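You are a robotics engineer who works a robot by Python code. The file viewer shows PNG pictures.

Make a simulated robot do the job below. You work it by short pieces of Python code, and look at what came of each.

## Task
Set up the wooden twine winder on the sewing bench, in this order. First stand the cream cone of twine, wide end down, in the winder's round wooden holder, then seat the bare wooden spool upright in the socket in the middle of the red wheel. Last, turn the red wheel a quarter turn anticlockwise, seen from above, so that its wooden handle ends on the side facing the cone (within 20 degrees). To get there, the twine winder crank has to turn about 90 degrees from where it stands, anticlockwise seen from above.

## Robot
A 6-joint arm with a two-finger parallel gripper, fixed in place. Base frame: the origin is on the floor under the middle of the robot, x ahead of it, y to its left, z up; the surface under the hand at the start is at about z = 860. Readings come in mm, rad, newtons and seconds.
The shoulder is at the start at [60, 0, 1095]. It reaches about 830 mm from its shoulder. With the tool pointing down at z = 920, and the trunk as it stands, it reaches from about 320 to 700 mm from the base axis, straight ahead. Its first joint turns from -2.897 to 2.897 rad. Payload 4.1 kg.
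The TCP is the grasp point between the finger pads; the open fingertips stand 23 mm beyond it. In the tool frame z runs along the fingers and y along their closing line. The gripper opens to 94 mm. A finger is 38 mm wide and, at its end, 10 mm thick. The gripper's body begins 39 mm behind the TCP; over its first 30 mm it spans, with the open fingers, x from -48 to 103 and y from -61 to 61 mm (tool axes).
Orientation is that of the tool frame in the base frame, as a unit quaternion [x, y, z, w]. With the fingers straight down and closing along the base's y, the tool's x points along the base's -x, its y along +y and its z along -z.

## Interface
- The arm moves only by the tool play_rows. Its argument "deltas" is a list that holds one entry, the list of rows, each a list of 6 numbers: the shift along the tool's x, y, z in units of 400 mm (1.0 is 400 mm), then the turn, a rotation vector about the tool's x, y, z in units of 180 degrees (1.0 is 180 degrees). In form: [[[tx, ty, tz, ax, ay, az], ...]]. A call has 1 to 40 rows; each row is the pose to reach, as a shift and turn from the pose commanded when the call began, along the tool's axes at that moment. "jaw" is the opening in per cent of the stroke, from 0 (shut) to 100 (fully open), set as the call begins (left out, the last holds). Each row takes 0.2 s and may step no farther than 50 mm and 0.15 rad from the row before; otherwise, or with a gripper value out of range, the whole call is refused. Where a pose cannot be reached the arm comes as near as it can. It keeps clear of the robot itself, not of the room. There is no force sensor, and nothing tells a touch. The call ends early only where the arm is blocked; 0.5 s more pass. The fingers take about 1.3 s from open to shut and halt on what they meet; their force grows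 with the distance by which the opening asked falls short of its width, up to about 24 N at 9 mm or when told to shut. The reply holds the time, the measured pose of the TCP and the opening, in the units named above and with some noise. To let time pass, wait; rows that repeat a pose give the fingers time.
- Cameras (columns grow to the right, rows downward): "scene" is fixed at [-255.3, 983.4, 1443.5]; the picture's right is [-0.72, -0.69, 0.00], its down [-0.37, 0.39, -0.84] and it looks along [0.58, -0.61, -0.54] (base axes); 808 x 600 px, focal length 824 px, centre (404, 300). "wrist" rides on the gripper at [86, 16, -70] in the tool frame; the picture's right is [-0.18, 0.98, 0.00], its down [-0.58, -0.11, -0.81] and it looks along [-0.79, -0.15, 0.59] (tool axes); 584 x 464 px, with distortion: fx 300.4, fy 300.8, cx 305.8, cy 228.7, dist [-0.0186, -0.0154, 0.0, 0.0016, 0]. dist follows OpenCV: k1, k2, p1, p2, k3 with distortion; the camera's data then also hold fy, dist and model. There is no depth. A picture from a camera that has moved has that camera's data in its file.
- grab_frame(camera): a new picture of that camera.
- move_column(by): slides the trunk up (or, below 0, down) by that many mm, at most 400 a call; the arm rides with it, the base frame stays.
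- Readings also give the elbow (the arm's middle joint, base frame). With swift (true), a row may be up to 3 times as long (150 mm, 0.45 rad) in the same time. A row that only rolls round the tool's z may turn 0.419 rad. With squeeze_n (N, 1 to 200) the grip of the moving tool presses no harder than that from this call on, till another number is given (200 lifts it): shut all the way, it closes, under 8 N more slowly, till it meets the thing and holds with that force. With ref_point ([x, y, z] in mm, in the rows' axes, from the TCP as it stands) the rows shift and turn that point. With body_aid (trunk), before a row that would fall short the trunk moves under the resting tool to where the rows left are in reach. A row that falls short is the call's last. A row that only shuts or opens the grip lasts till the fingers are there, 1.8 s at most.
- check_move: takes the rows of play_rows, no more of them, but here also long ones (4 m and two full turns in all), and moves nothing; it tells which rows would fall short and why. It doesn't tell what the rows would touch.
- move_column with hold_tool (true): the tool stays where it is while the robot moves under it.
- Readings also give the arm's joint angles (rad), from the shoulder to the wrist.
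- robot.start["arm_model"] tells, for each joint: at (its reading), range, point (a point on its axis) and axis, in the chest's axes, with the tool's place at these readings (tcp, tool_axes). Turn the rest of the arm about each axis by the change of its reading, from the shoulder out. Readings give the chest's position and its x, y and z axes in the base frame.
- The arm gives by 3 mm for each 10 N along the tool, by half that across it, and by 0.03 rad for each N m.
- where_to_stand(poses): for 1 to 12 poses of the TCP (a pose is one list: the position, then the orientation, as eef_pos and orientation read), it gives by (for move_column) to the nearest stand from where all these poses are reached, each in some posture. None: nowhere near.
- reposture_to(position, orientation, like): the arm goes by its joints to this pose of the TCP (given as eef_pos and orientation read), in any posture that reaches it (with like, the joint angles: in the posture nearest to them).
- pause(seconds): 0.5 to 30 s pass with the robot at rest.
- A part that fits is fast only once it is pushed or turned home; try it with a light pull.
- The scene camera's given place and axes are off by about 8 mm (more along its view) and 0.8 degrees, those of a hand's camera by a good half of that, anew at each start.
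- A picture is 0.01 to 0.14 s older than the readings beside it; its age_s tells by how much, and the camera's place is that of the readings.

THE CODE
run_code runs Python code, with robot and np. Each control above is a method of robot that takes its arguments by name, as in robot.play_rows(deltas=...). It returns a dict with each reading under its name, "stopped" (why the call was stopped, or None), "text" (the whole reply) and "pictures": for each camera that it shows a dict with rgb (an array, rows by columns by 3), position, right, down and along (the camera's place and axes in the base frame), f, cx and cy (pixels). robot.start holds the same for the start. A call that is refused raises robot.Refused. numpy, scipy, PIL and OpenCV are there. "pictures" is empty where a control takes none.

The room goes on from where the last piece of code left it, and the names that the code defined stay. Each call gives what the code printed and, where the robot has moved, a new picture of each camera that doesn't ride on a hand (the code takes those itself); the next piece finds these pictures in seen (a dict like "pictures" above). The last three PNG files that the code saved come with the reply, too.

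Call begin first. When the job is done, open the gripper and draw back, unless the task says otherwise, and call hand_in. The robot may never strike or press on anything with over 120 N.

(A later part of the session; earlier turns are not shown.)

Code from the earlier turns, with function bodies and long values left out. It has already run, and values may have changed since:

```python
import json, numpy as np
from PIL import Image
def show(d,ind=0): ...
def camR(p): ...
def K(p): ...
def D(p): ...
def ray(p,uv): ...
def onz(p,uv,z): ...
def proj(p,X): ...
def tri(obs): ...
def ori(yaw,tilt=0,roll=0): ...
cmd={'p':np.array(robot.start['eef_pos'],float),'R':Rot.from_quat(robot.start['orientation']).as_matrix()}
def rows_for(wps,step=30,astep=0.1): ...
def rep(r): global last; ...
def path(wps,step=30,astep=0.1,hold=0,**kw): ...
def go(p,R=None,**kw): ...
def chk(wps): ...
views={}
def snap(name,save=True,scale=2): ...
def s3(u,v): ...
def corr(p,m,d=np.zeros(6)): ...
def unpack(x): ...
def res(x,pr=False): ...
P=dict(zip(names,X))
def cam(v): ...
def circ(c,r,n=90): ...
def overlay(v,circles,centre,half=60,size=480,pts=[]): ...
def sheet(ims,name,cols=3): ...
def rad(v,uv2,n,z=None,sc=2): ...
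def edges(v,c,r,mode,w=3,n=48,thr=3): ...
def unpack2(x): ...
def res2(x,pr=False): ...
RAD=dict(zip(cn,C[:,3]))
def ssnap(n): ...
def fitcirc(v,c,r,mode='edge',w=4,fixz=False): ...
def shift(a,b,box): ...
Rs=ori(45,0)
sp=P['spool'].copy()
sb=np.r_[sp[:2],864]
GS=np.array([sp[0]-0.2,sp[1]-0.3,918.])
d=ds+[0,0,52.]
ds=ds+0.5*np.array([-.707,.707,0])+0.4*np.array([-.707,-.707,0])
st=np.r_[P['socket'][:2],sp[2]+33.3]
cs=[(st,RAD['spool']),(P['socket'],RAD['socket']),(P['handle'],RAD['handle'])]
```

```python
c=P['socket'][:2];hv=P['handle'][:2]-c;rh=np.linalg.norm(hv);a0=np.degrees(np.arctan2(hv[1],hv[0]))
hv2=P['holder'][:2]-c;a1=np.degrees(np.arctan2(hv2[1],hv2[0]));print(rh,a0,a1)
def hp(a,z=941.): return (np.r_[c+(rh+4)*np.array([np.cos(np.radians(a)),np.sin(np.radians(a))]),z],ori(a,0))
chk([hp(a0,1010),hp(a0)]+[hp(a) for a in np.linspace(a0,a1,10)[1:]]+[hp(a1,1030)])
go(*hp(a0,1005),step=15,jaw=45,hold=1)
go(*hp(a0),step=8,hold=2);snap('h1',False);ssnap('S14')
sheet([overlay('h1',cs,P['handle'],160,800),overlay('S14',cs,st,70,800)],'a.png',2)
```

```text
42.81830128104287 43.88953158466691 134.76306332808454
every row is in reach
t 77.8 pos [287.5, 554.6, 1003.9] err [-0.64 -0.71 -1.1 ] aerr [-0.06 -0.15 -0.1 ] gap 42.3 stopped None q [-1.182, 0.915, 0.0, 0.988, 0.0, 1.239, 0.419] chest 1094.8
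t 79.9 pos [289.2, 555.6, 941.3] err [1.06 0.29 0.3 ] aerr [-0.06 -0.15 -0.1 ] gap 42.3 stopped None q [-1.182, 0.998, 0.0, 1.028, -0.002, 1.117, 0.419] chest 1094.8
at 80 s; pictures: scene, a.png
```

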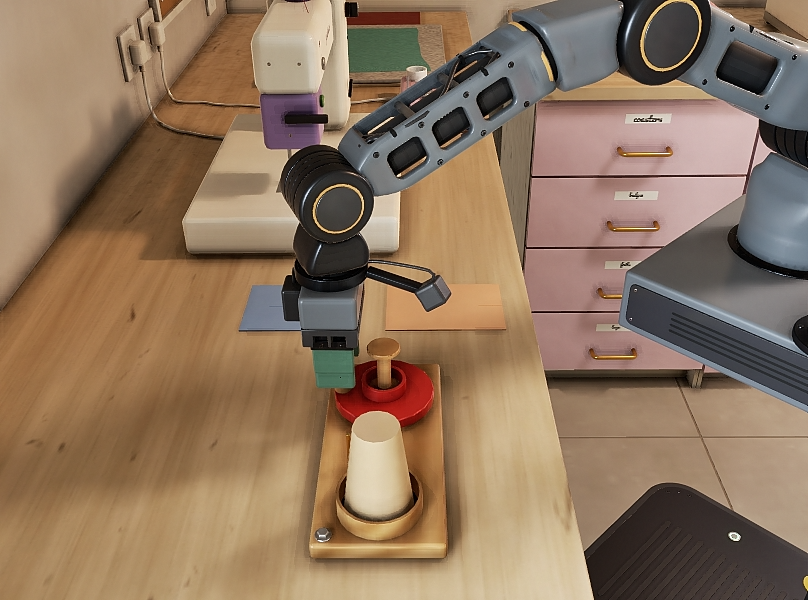

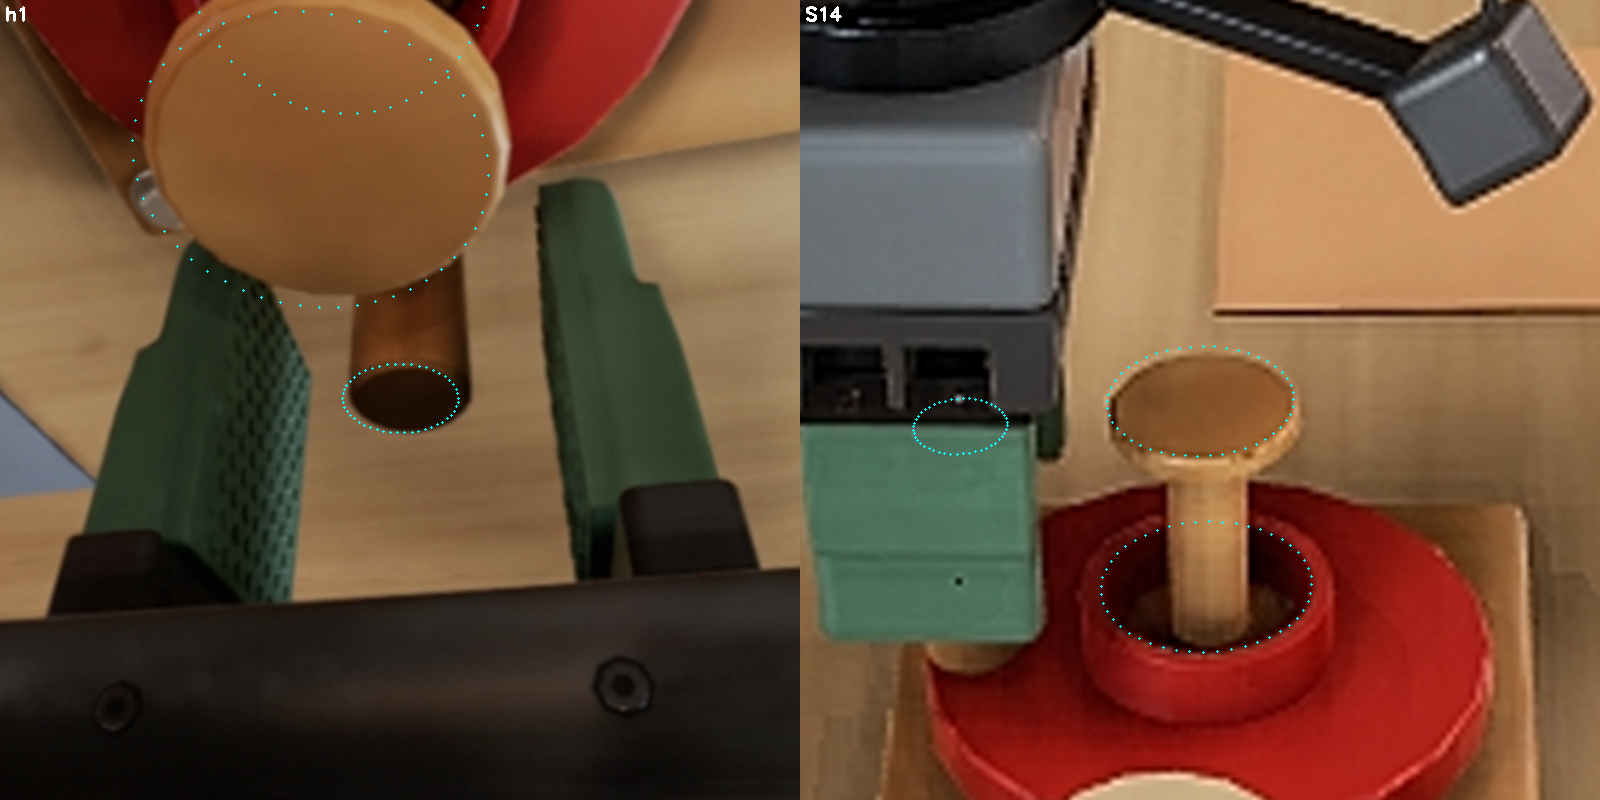

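```python
go(*hp(a0),jaw=0,squeeze_n=12,hold=6);snap('h2',False)
path([hp(a) for a in np.linspace(a0,a0+15,7)[1:]],hold=2);snap('h3',False);ssnap('S15')
def hpos(a): return np.r_[c+rh*np.array([np.cos(np.radians(a)),np.sin(np.radians(a))]),P['handle'][2]]
cs=[(st,RAD['spool']),(hpos(a0+15),RAD['handle'])]
sheet([overlay('h3',cs,hpos(a0+15),200,800),overlay('S15',cs,st,70,800)],'a.png',2)
```

```text
t 82.9 pos [289.2, 555.6, 941.4] err [1.06 0.29 0.4 ] aerr [ 0.   0.  -0.1] gap 18.0 stopped None q [-1.182, 0.998, 0.0, 1.028, 0.0, 1.117, 0.419] chest 1094.8
t 84.6 pos [277.9, 563.3, 941.2] err [-0.69  0.37  0.2 ] aerr [ 0.1   0.06 -0.07] gap 18.0 stopped None q [-1.201, 1.012, 0.0, 1.002, 0.0, 1.127, 0.173] chest 1094.8
at 85 s; pictures: scene, a.png
```

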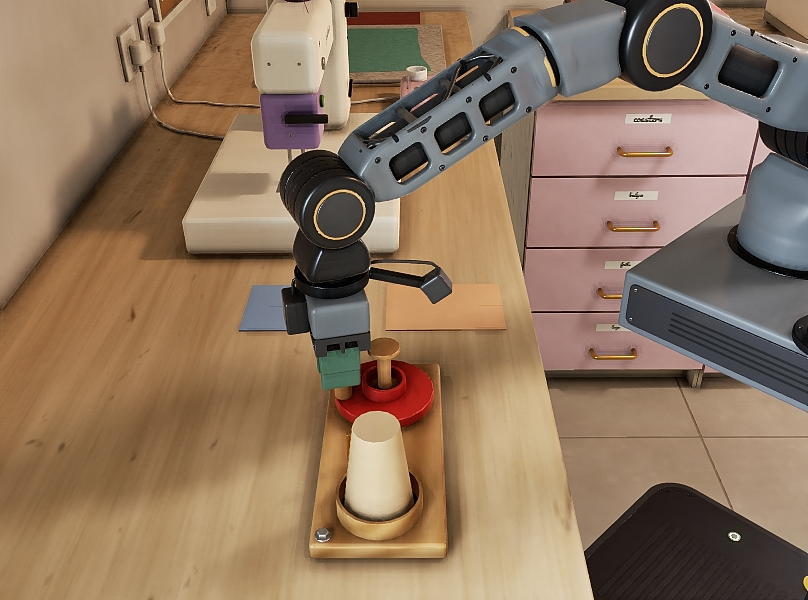

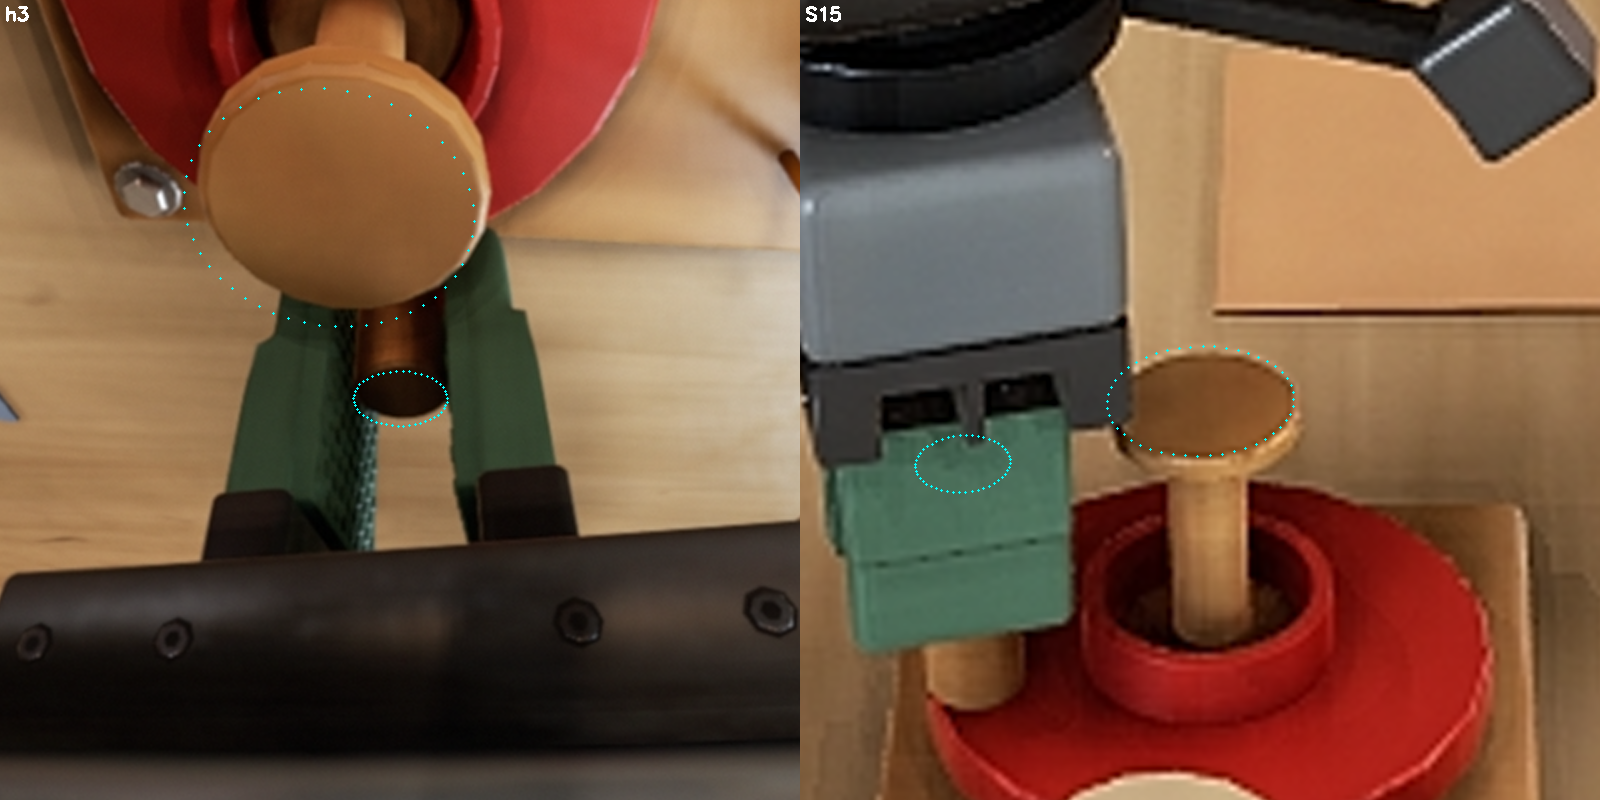

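```python
path([hp(a) for a in np.linspace(a0+15,a1,26)[1:]],hold=3);snap('h4',False);ssnap('S16')
cs=[(st,RAD['spool']),(hpos(a1),RAD['handle'])]
sheet([overlay('h4',cs,hpos(a1),200,800),overlay('S16',cs,st,90,800)],'a.png',2)
```

```text
t 90.3 pos [221.0, 558.1, 940.4] err [-0.44  2.01 -0.6 ] aerr [-0.19 -0.17  0.06] gap 17.5 stopped None q [-1.29, 0.918, 0.0, 1.18, -0.003, 1.045, -1.061] chest 1094.8
at 90 s; pictures: scene, a.png
```

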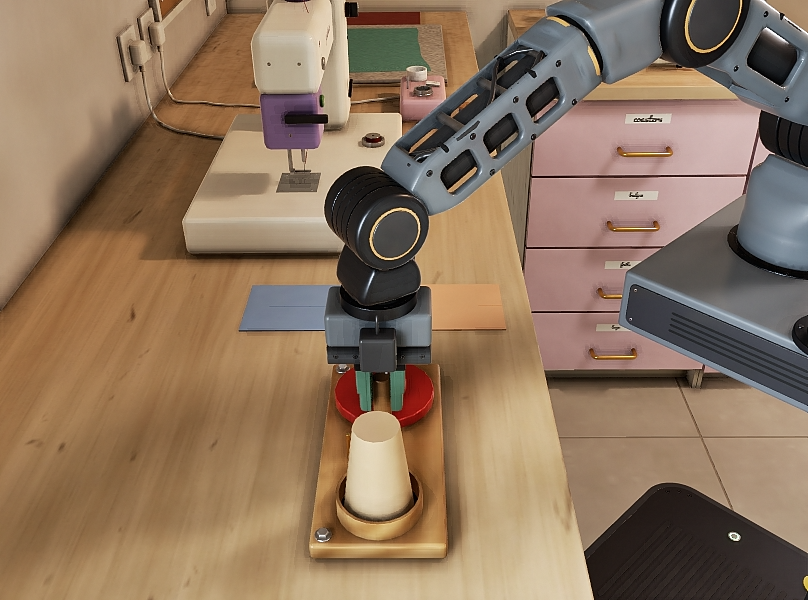

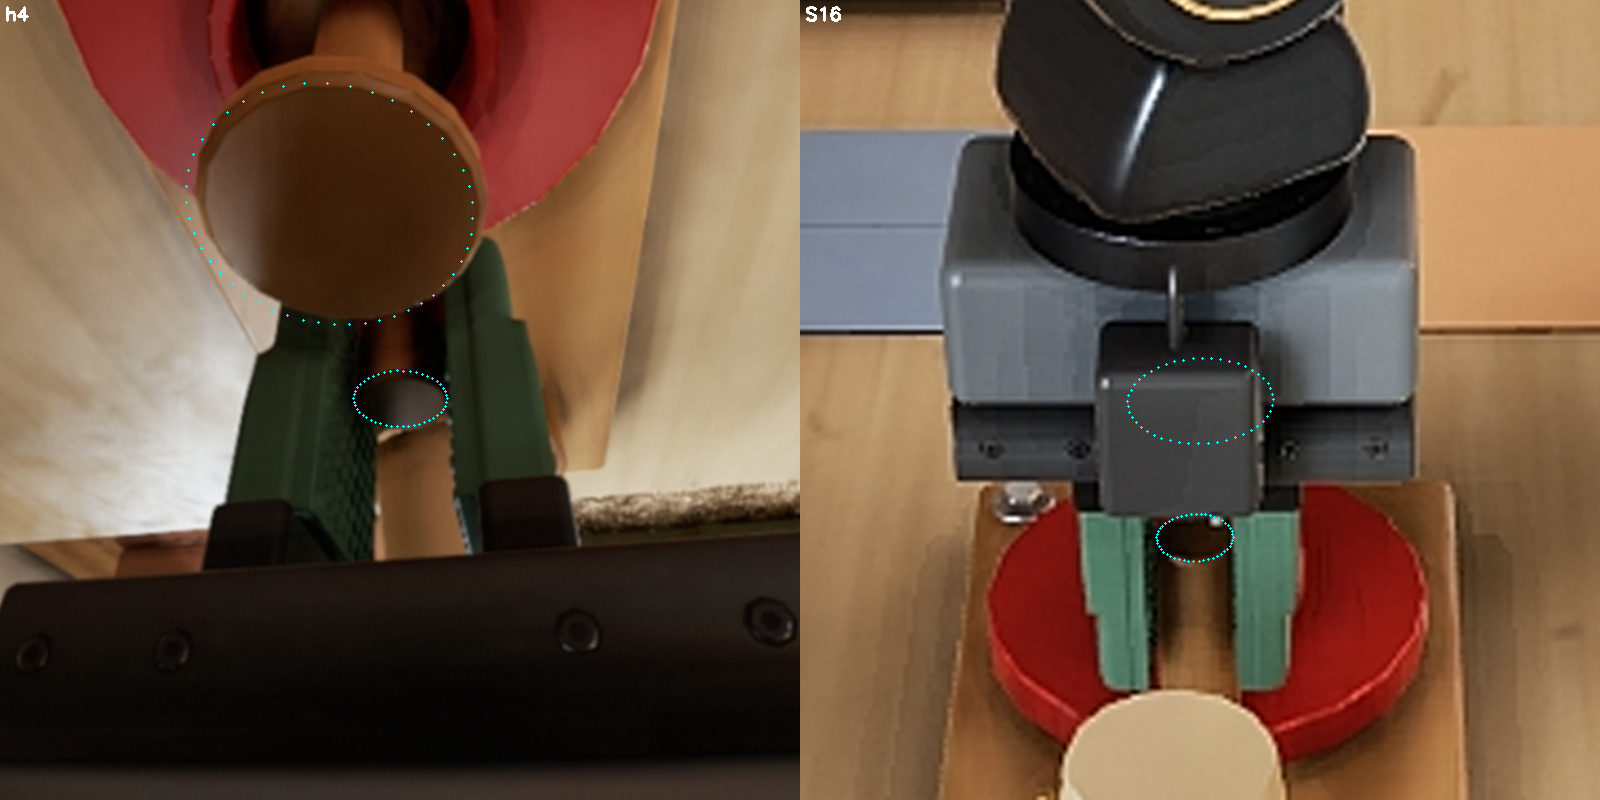

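```python
go(*hp(a1),jaw=45,hold=5)
go(*hp(a1,1040),step=10)
go([170,470,1100],ori(75,0),step=20,jaw=100,hold=2)
robot.pause(seconds=3)
snap('f1');ssnap('S17')
for v in ['f1','S17']:
    h=fitcirc(v,hpos(a1),RAD['handle'],fixz=True);print(v,'handle',h,'angle',np.degrees(np.arctan2(*(h[:2]-c)[::-1])),'want',a1,'spool',fitcirc(v,st,RAD['spool'],fixz=True)-st,'cone',fitcirc(v,np.r_[P['holder'][:2],973.5],RAD['cone'],fixz=True)[:2]-P['holder'][:2])
Image.fromarray(views['S17']['rgb']).crop((200,280,560,600)).resize((1080,960),Image.LANCZOS).save('s.png')
```

```text
t 92.1 pos [221.7, 555.9, 940.6] err [ 0.26 -0.19 -0.4 ] aerr [-0.19 -0.17  0.06] gap 42.2 stopped None q [-1.288, 0.916, 0.0, 1.182, -0.003, 1.045, -1.063] chest 1094.8
t 94.5 pos [219.6, 555.8, 1040.0] err [-1.84 -0.29  0.  ] aerr [-0.19 -0.17  0.06] gap 42.2 stopped None q [-1.29, 0.792, 0.0, 1.098, -0.003, 1.253, -1.061] chest 1094.8
t 97.4 pos [170.2, 468.3, 1099.6] err [ 0.2 -1.7 -0.4] aerr [-0.16  0.02 -0.11] gap 94.0 stopped None q [-1.34, 0.405, 0.0, 1.545, 0.0, 1.196, 0.031] chest 1094.8
f1 handle [223.93 553.61 942.12] angle 134.72860730898276 want 134.76306332808454 spool [-1.74 -2.17  0.  ] cone [-0.13  0.15]
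S17 handle [224.32 553.22 942.12] angle 134.72308199511517 want 134.76306332808454 spool [-0.61 -0.49  0.  ] cone [0.08 0.18]
at 100 s; pictures: scene, f1.png, s.png
```

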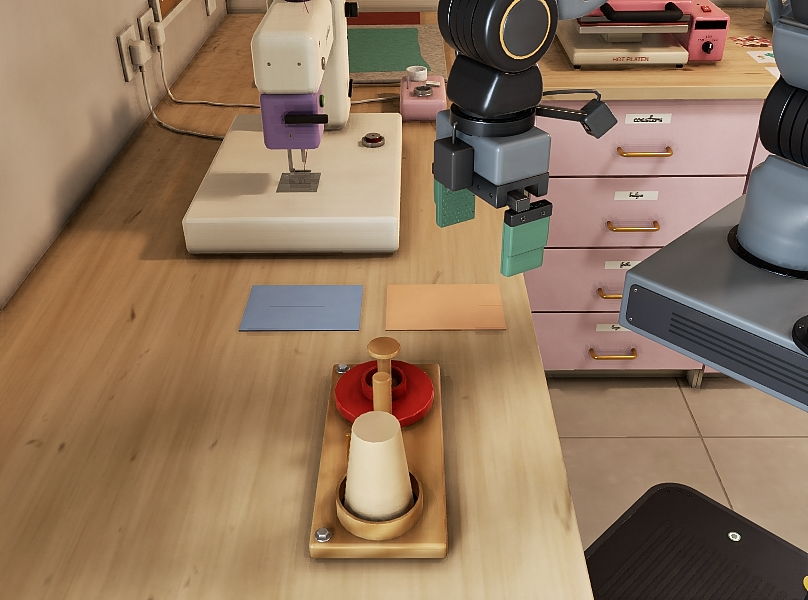

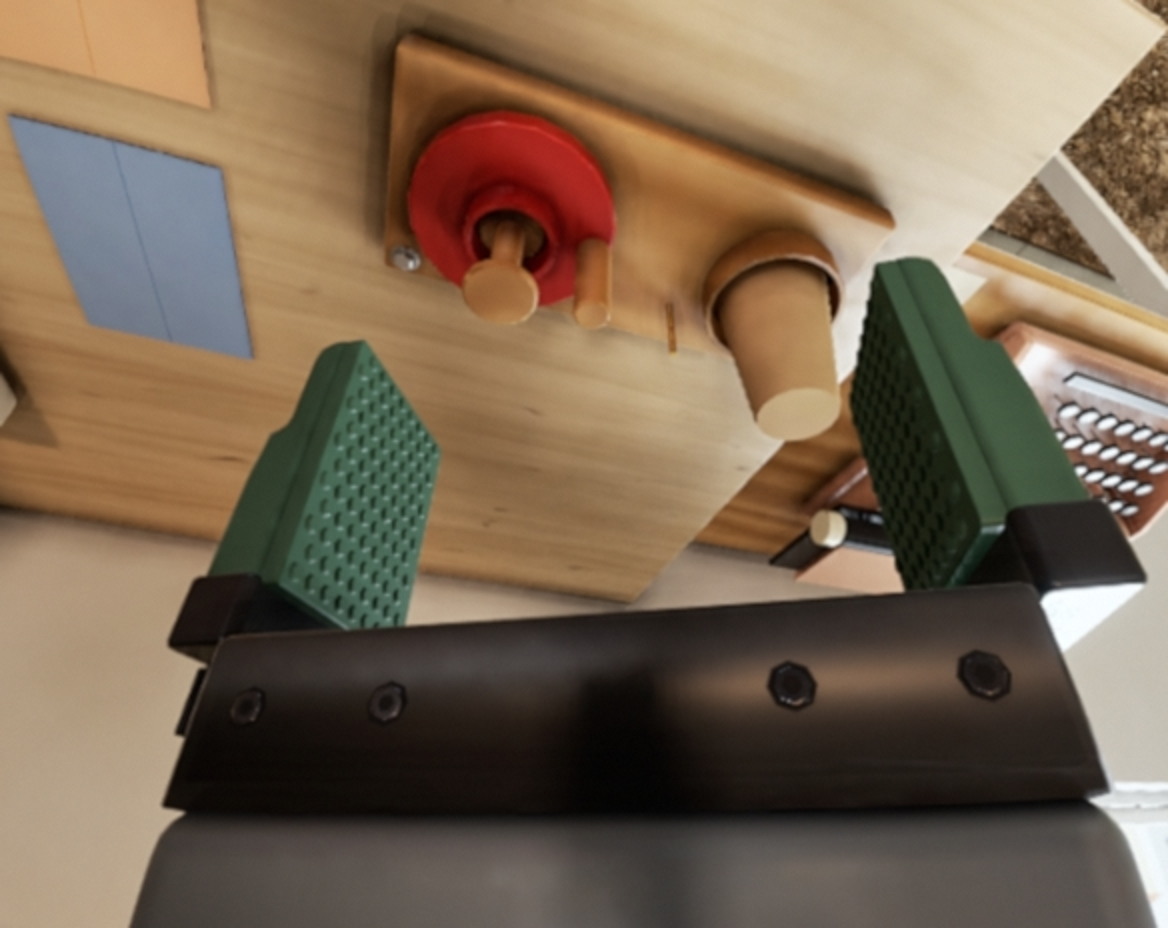

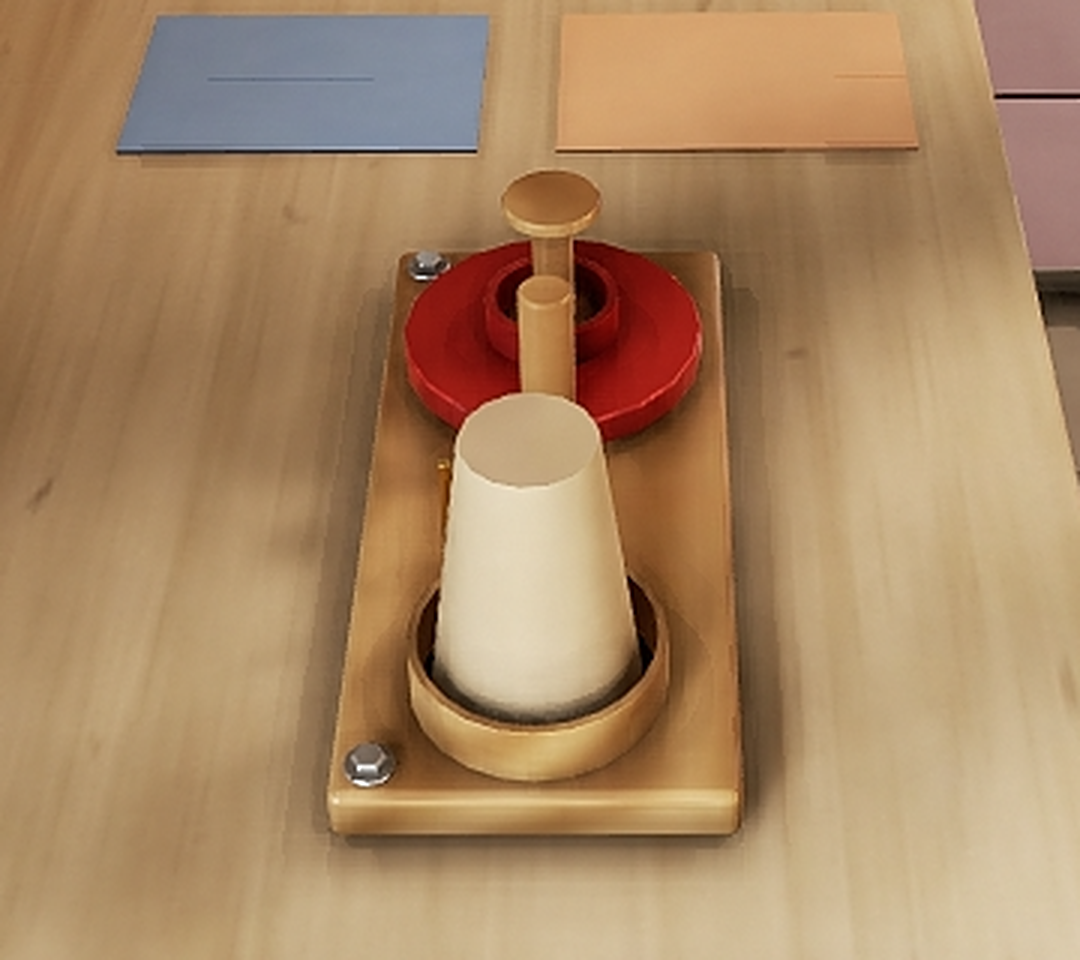

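Request:
hand_in()

```text
Handed in.
```

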